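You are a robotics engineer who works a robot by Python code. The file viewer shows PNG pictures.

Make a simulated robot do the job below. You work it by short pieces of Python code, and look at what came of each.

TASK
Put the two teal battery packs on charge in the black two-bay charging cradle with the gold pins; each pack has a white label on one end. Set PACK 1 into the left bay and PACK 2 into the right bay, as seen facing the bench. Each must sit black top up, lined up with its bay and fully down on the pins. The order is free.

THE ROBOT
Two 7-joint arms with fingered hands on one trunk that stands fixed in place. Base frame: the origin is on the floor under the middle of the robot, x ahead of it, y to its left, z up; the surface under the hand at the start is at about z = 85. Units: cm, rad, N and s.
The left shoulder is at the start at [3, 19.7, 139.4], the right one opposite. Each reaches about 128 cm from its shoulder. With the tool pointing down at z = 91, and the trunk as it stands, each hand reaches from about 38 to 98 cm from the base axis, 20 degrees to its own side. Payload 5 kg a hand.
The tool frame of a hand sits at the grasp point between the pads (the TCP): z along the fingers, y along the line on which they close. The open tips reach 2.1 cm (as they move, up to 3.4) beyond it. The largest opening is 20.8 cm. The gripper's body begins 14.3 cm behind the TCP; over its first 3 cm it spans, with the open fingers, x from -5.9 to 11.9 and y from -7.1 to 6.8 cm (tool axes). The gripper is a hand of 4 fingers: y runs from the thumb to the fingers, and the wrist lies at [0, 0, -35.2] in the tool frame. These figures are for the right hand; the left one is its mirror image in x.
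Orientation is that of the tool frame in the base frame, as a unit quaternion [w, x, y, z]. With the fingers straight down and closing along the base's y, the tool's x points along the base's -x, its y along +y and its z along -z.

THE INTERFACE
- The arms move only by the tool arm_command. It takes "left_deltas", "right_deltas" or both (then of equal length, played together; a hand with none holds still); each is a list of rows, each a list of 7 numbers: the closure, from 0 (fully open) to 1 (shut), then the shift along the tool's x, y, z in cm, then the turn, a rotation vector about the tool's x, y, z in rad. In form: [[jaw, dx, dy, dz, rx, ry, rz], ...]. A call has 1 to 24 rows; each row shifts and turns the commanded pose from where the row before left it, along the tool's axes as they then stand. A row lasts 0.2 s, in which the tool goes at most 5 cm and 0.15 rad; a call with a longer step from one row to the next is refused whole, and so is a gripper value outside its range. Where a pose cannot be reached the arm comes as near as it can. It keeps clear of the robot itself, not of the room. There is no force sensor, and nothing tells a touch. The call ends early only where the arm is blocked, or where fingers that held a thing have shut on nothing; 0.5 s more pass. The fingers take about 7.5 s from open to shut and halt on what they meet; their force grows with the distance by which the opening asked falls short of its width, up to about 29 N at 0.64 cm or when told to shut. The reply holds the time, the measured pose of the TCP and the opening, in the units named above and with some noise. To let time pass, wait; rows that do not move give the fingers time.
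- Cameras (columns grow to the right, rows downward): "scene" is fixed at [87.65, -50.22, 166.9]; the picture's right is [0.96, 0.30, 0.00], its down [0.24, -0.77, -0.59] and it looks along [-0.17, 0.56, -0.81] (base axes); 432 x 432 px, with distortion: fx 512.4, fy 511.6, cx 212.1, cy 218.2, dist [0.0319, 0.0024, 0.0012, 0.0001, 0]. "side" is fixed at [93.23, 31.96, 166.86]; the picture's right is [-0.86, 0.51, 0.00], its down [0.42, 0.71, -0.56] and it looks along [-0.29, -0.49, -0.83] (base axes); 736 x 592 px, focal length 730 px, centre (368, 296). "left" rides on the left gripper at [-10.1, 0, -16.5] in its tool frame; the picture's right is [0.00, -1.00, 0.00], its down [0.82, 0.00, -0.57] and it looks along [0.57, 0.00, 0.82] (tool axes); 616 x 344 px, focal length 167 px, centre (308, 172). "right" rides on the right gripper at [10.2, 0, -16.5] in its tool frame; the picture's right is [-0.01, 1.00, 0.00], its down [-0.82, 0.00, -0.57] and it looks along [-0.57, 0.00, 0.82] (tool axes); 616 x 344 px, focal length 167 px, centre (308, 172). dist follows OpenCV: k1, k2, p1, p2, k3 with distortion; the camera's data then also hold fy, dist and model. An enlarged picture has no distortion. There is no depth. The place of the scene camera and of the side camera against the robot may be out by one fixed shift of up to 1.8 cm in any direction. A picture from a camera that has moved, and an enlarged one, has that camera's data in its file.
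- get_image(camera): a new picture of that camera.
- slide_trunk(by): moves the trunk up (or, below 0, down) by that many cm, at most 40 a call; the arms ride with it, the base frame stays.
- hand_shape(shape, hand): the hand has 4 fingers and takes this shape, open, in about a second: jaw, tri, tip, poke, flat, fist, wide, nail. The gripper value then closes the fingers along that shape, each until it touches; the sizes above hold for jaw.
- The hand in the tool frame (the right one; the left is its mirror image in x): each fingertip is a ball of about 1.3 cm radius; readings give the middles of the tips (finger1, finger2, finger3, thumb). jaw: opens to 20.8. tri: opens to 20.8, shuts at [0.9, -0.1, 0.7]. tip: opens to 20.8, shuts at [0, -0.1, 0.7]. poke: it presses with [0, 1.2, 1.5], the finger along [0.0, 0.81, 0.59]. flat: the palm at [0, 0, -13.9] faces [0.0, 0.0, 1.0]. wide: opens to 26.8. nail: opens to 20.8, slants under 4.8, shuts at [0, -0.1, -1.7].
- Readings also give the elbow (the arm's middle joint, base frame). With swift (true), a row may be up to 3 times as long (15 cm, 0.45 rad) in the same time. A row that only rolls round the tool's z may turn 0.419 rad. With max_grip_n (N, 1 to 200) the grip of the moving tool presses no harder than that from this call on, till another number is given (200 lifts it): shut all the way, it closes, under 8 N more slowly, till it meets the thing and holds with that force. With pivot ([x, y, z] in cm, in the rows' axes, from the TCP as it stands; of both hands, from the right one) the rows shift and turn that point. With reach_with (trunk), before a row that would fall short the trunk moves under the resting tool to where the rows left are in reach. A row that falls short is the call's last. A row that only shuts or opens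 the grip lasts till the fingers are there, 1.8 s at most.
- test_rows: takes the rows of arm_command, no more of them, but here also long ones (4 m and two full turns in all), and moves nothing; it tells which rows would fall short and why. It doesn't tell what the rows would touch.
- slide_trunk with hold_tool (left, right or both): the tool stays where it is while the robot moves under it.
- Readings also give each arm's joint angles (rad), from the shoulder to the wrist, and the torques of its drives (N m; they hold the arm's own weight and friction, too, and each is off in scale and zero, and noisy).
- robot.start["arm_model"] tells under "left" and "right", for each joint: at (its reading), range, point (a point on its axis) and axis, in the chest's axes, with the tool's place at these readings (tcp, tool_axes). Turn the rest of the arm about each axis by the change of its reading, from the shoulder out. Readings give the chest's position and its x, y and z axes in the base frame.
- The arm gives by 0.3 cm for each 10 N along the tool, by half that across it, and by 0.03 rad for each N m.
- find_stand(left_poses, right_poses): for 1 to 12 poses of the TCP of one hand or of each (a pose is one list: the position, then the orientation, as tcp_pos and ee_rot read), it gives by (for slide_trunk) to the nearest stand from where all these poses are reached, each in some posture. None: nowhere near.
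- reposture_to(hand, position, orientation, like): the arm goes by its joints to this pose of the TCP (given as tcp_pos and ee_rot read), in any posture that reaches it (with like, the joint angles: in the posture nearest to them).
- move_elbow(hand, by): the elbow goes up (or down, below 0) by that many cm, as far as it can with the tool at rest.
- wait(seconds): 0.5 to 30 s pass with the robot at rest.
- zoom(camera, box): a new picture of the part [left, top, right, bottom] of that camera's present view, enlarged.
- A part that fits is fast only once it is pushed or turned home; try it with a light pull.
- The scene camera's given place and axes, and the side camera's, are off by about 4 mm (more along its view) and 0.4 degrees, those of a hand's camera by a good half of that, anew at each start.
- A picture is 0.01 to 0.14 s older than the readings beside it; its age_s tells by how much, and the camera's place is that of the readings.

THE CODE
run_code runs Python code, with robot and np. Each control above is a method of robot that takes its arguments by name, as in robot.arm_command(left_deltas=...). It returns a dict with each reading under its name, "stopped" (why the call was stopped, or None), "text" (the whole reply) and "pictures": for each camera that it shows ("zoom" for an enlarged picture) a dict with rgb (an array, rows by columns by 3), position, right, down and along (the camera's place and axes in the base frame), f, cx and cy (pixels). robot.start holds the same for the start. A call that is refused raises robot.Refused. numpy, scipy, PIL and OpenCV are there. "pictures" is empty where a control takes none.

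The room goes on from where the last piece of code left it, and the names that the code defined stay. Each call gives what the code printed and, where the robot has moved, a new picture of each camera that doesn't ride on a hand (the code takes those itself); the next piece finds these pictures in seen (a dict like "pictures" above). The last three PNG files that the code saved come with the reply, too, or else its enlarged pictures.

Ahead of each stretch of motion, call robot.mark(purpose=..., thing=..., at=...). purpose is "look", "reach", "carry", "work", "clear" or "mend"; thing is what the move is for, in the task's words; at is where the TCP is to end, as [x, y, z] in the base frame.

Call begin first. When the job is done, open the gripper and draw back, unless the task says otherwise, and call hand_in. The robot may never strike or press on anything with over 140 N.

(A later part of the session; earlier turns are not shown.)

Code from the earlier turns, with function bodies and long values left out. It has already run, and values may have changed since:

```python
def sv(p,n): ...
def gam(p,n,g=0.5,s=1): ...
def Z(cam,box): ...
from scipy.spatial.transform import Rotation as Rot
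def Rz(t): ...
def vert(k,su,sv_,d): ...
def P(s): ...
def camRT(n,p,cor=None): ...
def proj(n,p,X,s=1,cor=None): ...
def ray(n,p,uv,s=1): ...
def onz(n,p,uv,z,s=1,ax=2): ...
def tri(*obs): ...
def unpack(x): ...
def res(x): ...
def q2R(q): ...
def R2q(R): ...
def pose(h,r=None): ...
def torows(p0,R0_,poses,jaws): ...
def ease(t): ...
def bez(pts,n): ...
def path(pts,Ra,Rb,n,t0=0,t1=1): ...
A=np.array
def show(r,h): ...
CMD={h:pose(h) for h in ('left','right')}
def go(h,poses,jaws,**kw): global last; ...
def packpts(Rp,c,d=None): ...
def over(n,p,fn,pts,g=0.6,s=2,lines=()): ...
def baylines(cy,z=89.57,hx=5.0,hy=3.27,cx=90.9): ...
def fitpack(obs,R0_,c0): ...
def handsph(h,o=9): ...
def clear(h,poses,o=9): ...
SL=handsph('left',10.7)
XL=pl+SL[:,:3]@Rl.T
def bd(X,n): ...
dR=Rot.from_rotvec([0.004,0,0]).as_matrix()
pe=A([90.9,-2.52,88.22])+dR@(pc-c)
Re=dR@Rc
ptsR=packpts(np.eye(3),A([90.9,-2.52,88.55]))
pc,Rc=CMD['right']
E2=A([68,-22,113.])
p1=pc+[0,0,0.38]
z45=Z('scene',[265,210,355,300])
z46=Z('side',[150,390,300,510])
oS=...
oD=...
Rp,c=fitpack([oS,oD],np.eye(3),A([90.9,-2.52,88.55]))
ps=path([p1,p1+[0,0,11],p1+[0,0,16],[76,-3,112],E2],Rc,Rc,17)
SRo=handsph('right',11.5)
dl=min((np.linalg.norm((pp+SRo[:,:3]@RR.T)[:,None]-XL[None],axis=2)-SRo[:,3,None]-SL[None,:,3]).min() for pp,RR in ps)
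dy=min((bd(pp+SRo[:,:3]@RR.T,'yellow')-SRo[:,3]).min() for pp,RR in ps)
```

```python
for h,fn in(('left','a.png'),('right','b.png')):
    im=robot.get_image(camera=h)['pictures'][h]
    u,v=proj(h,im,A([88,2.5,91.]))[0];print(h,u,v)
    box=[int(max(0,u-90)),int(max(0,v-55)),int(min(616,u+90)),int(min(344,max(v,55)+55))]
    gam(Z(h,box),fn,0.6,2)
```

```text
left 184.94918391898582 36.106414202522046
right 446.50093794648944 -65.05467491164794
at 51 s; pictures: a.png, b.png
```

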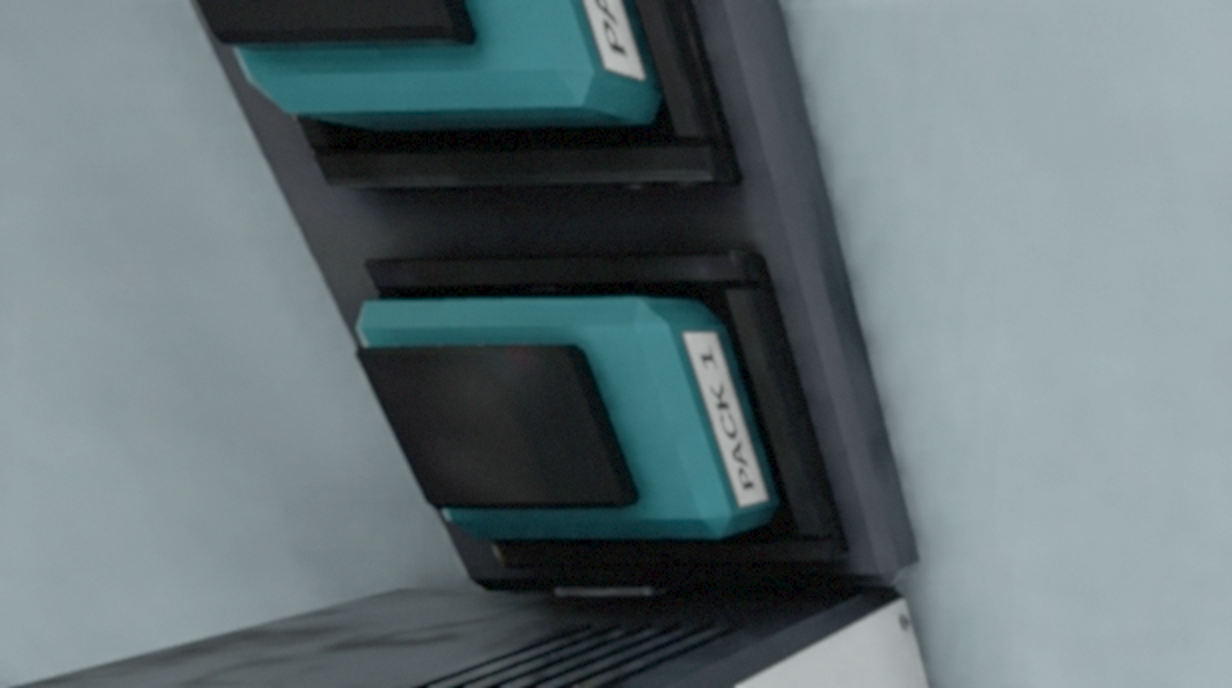

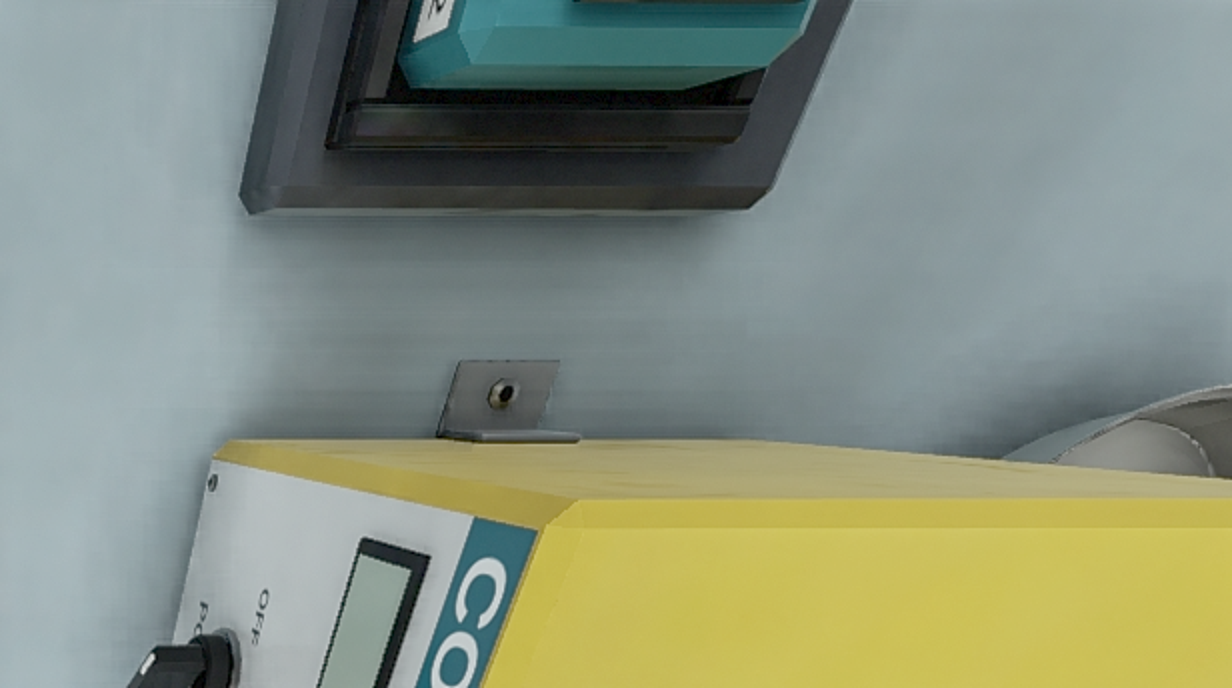

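Request:
hand_in()

```text
Handed in.
```

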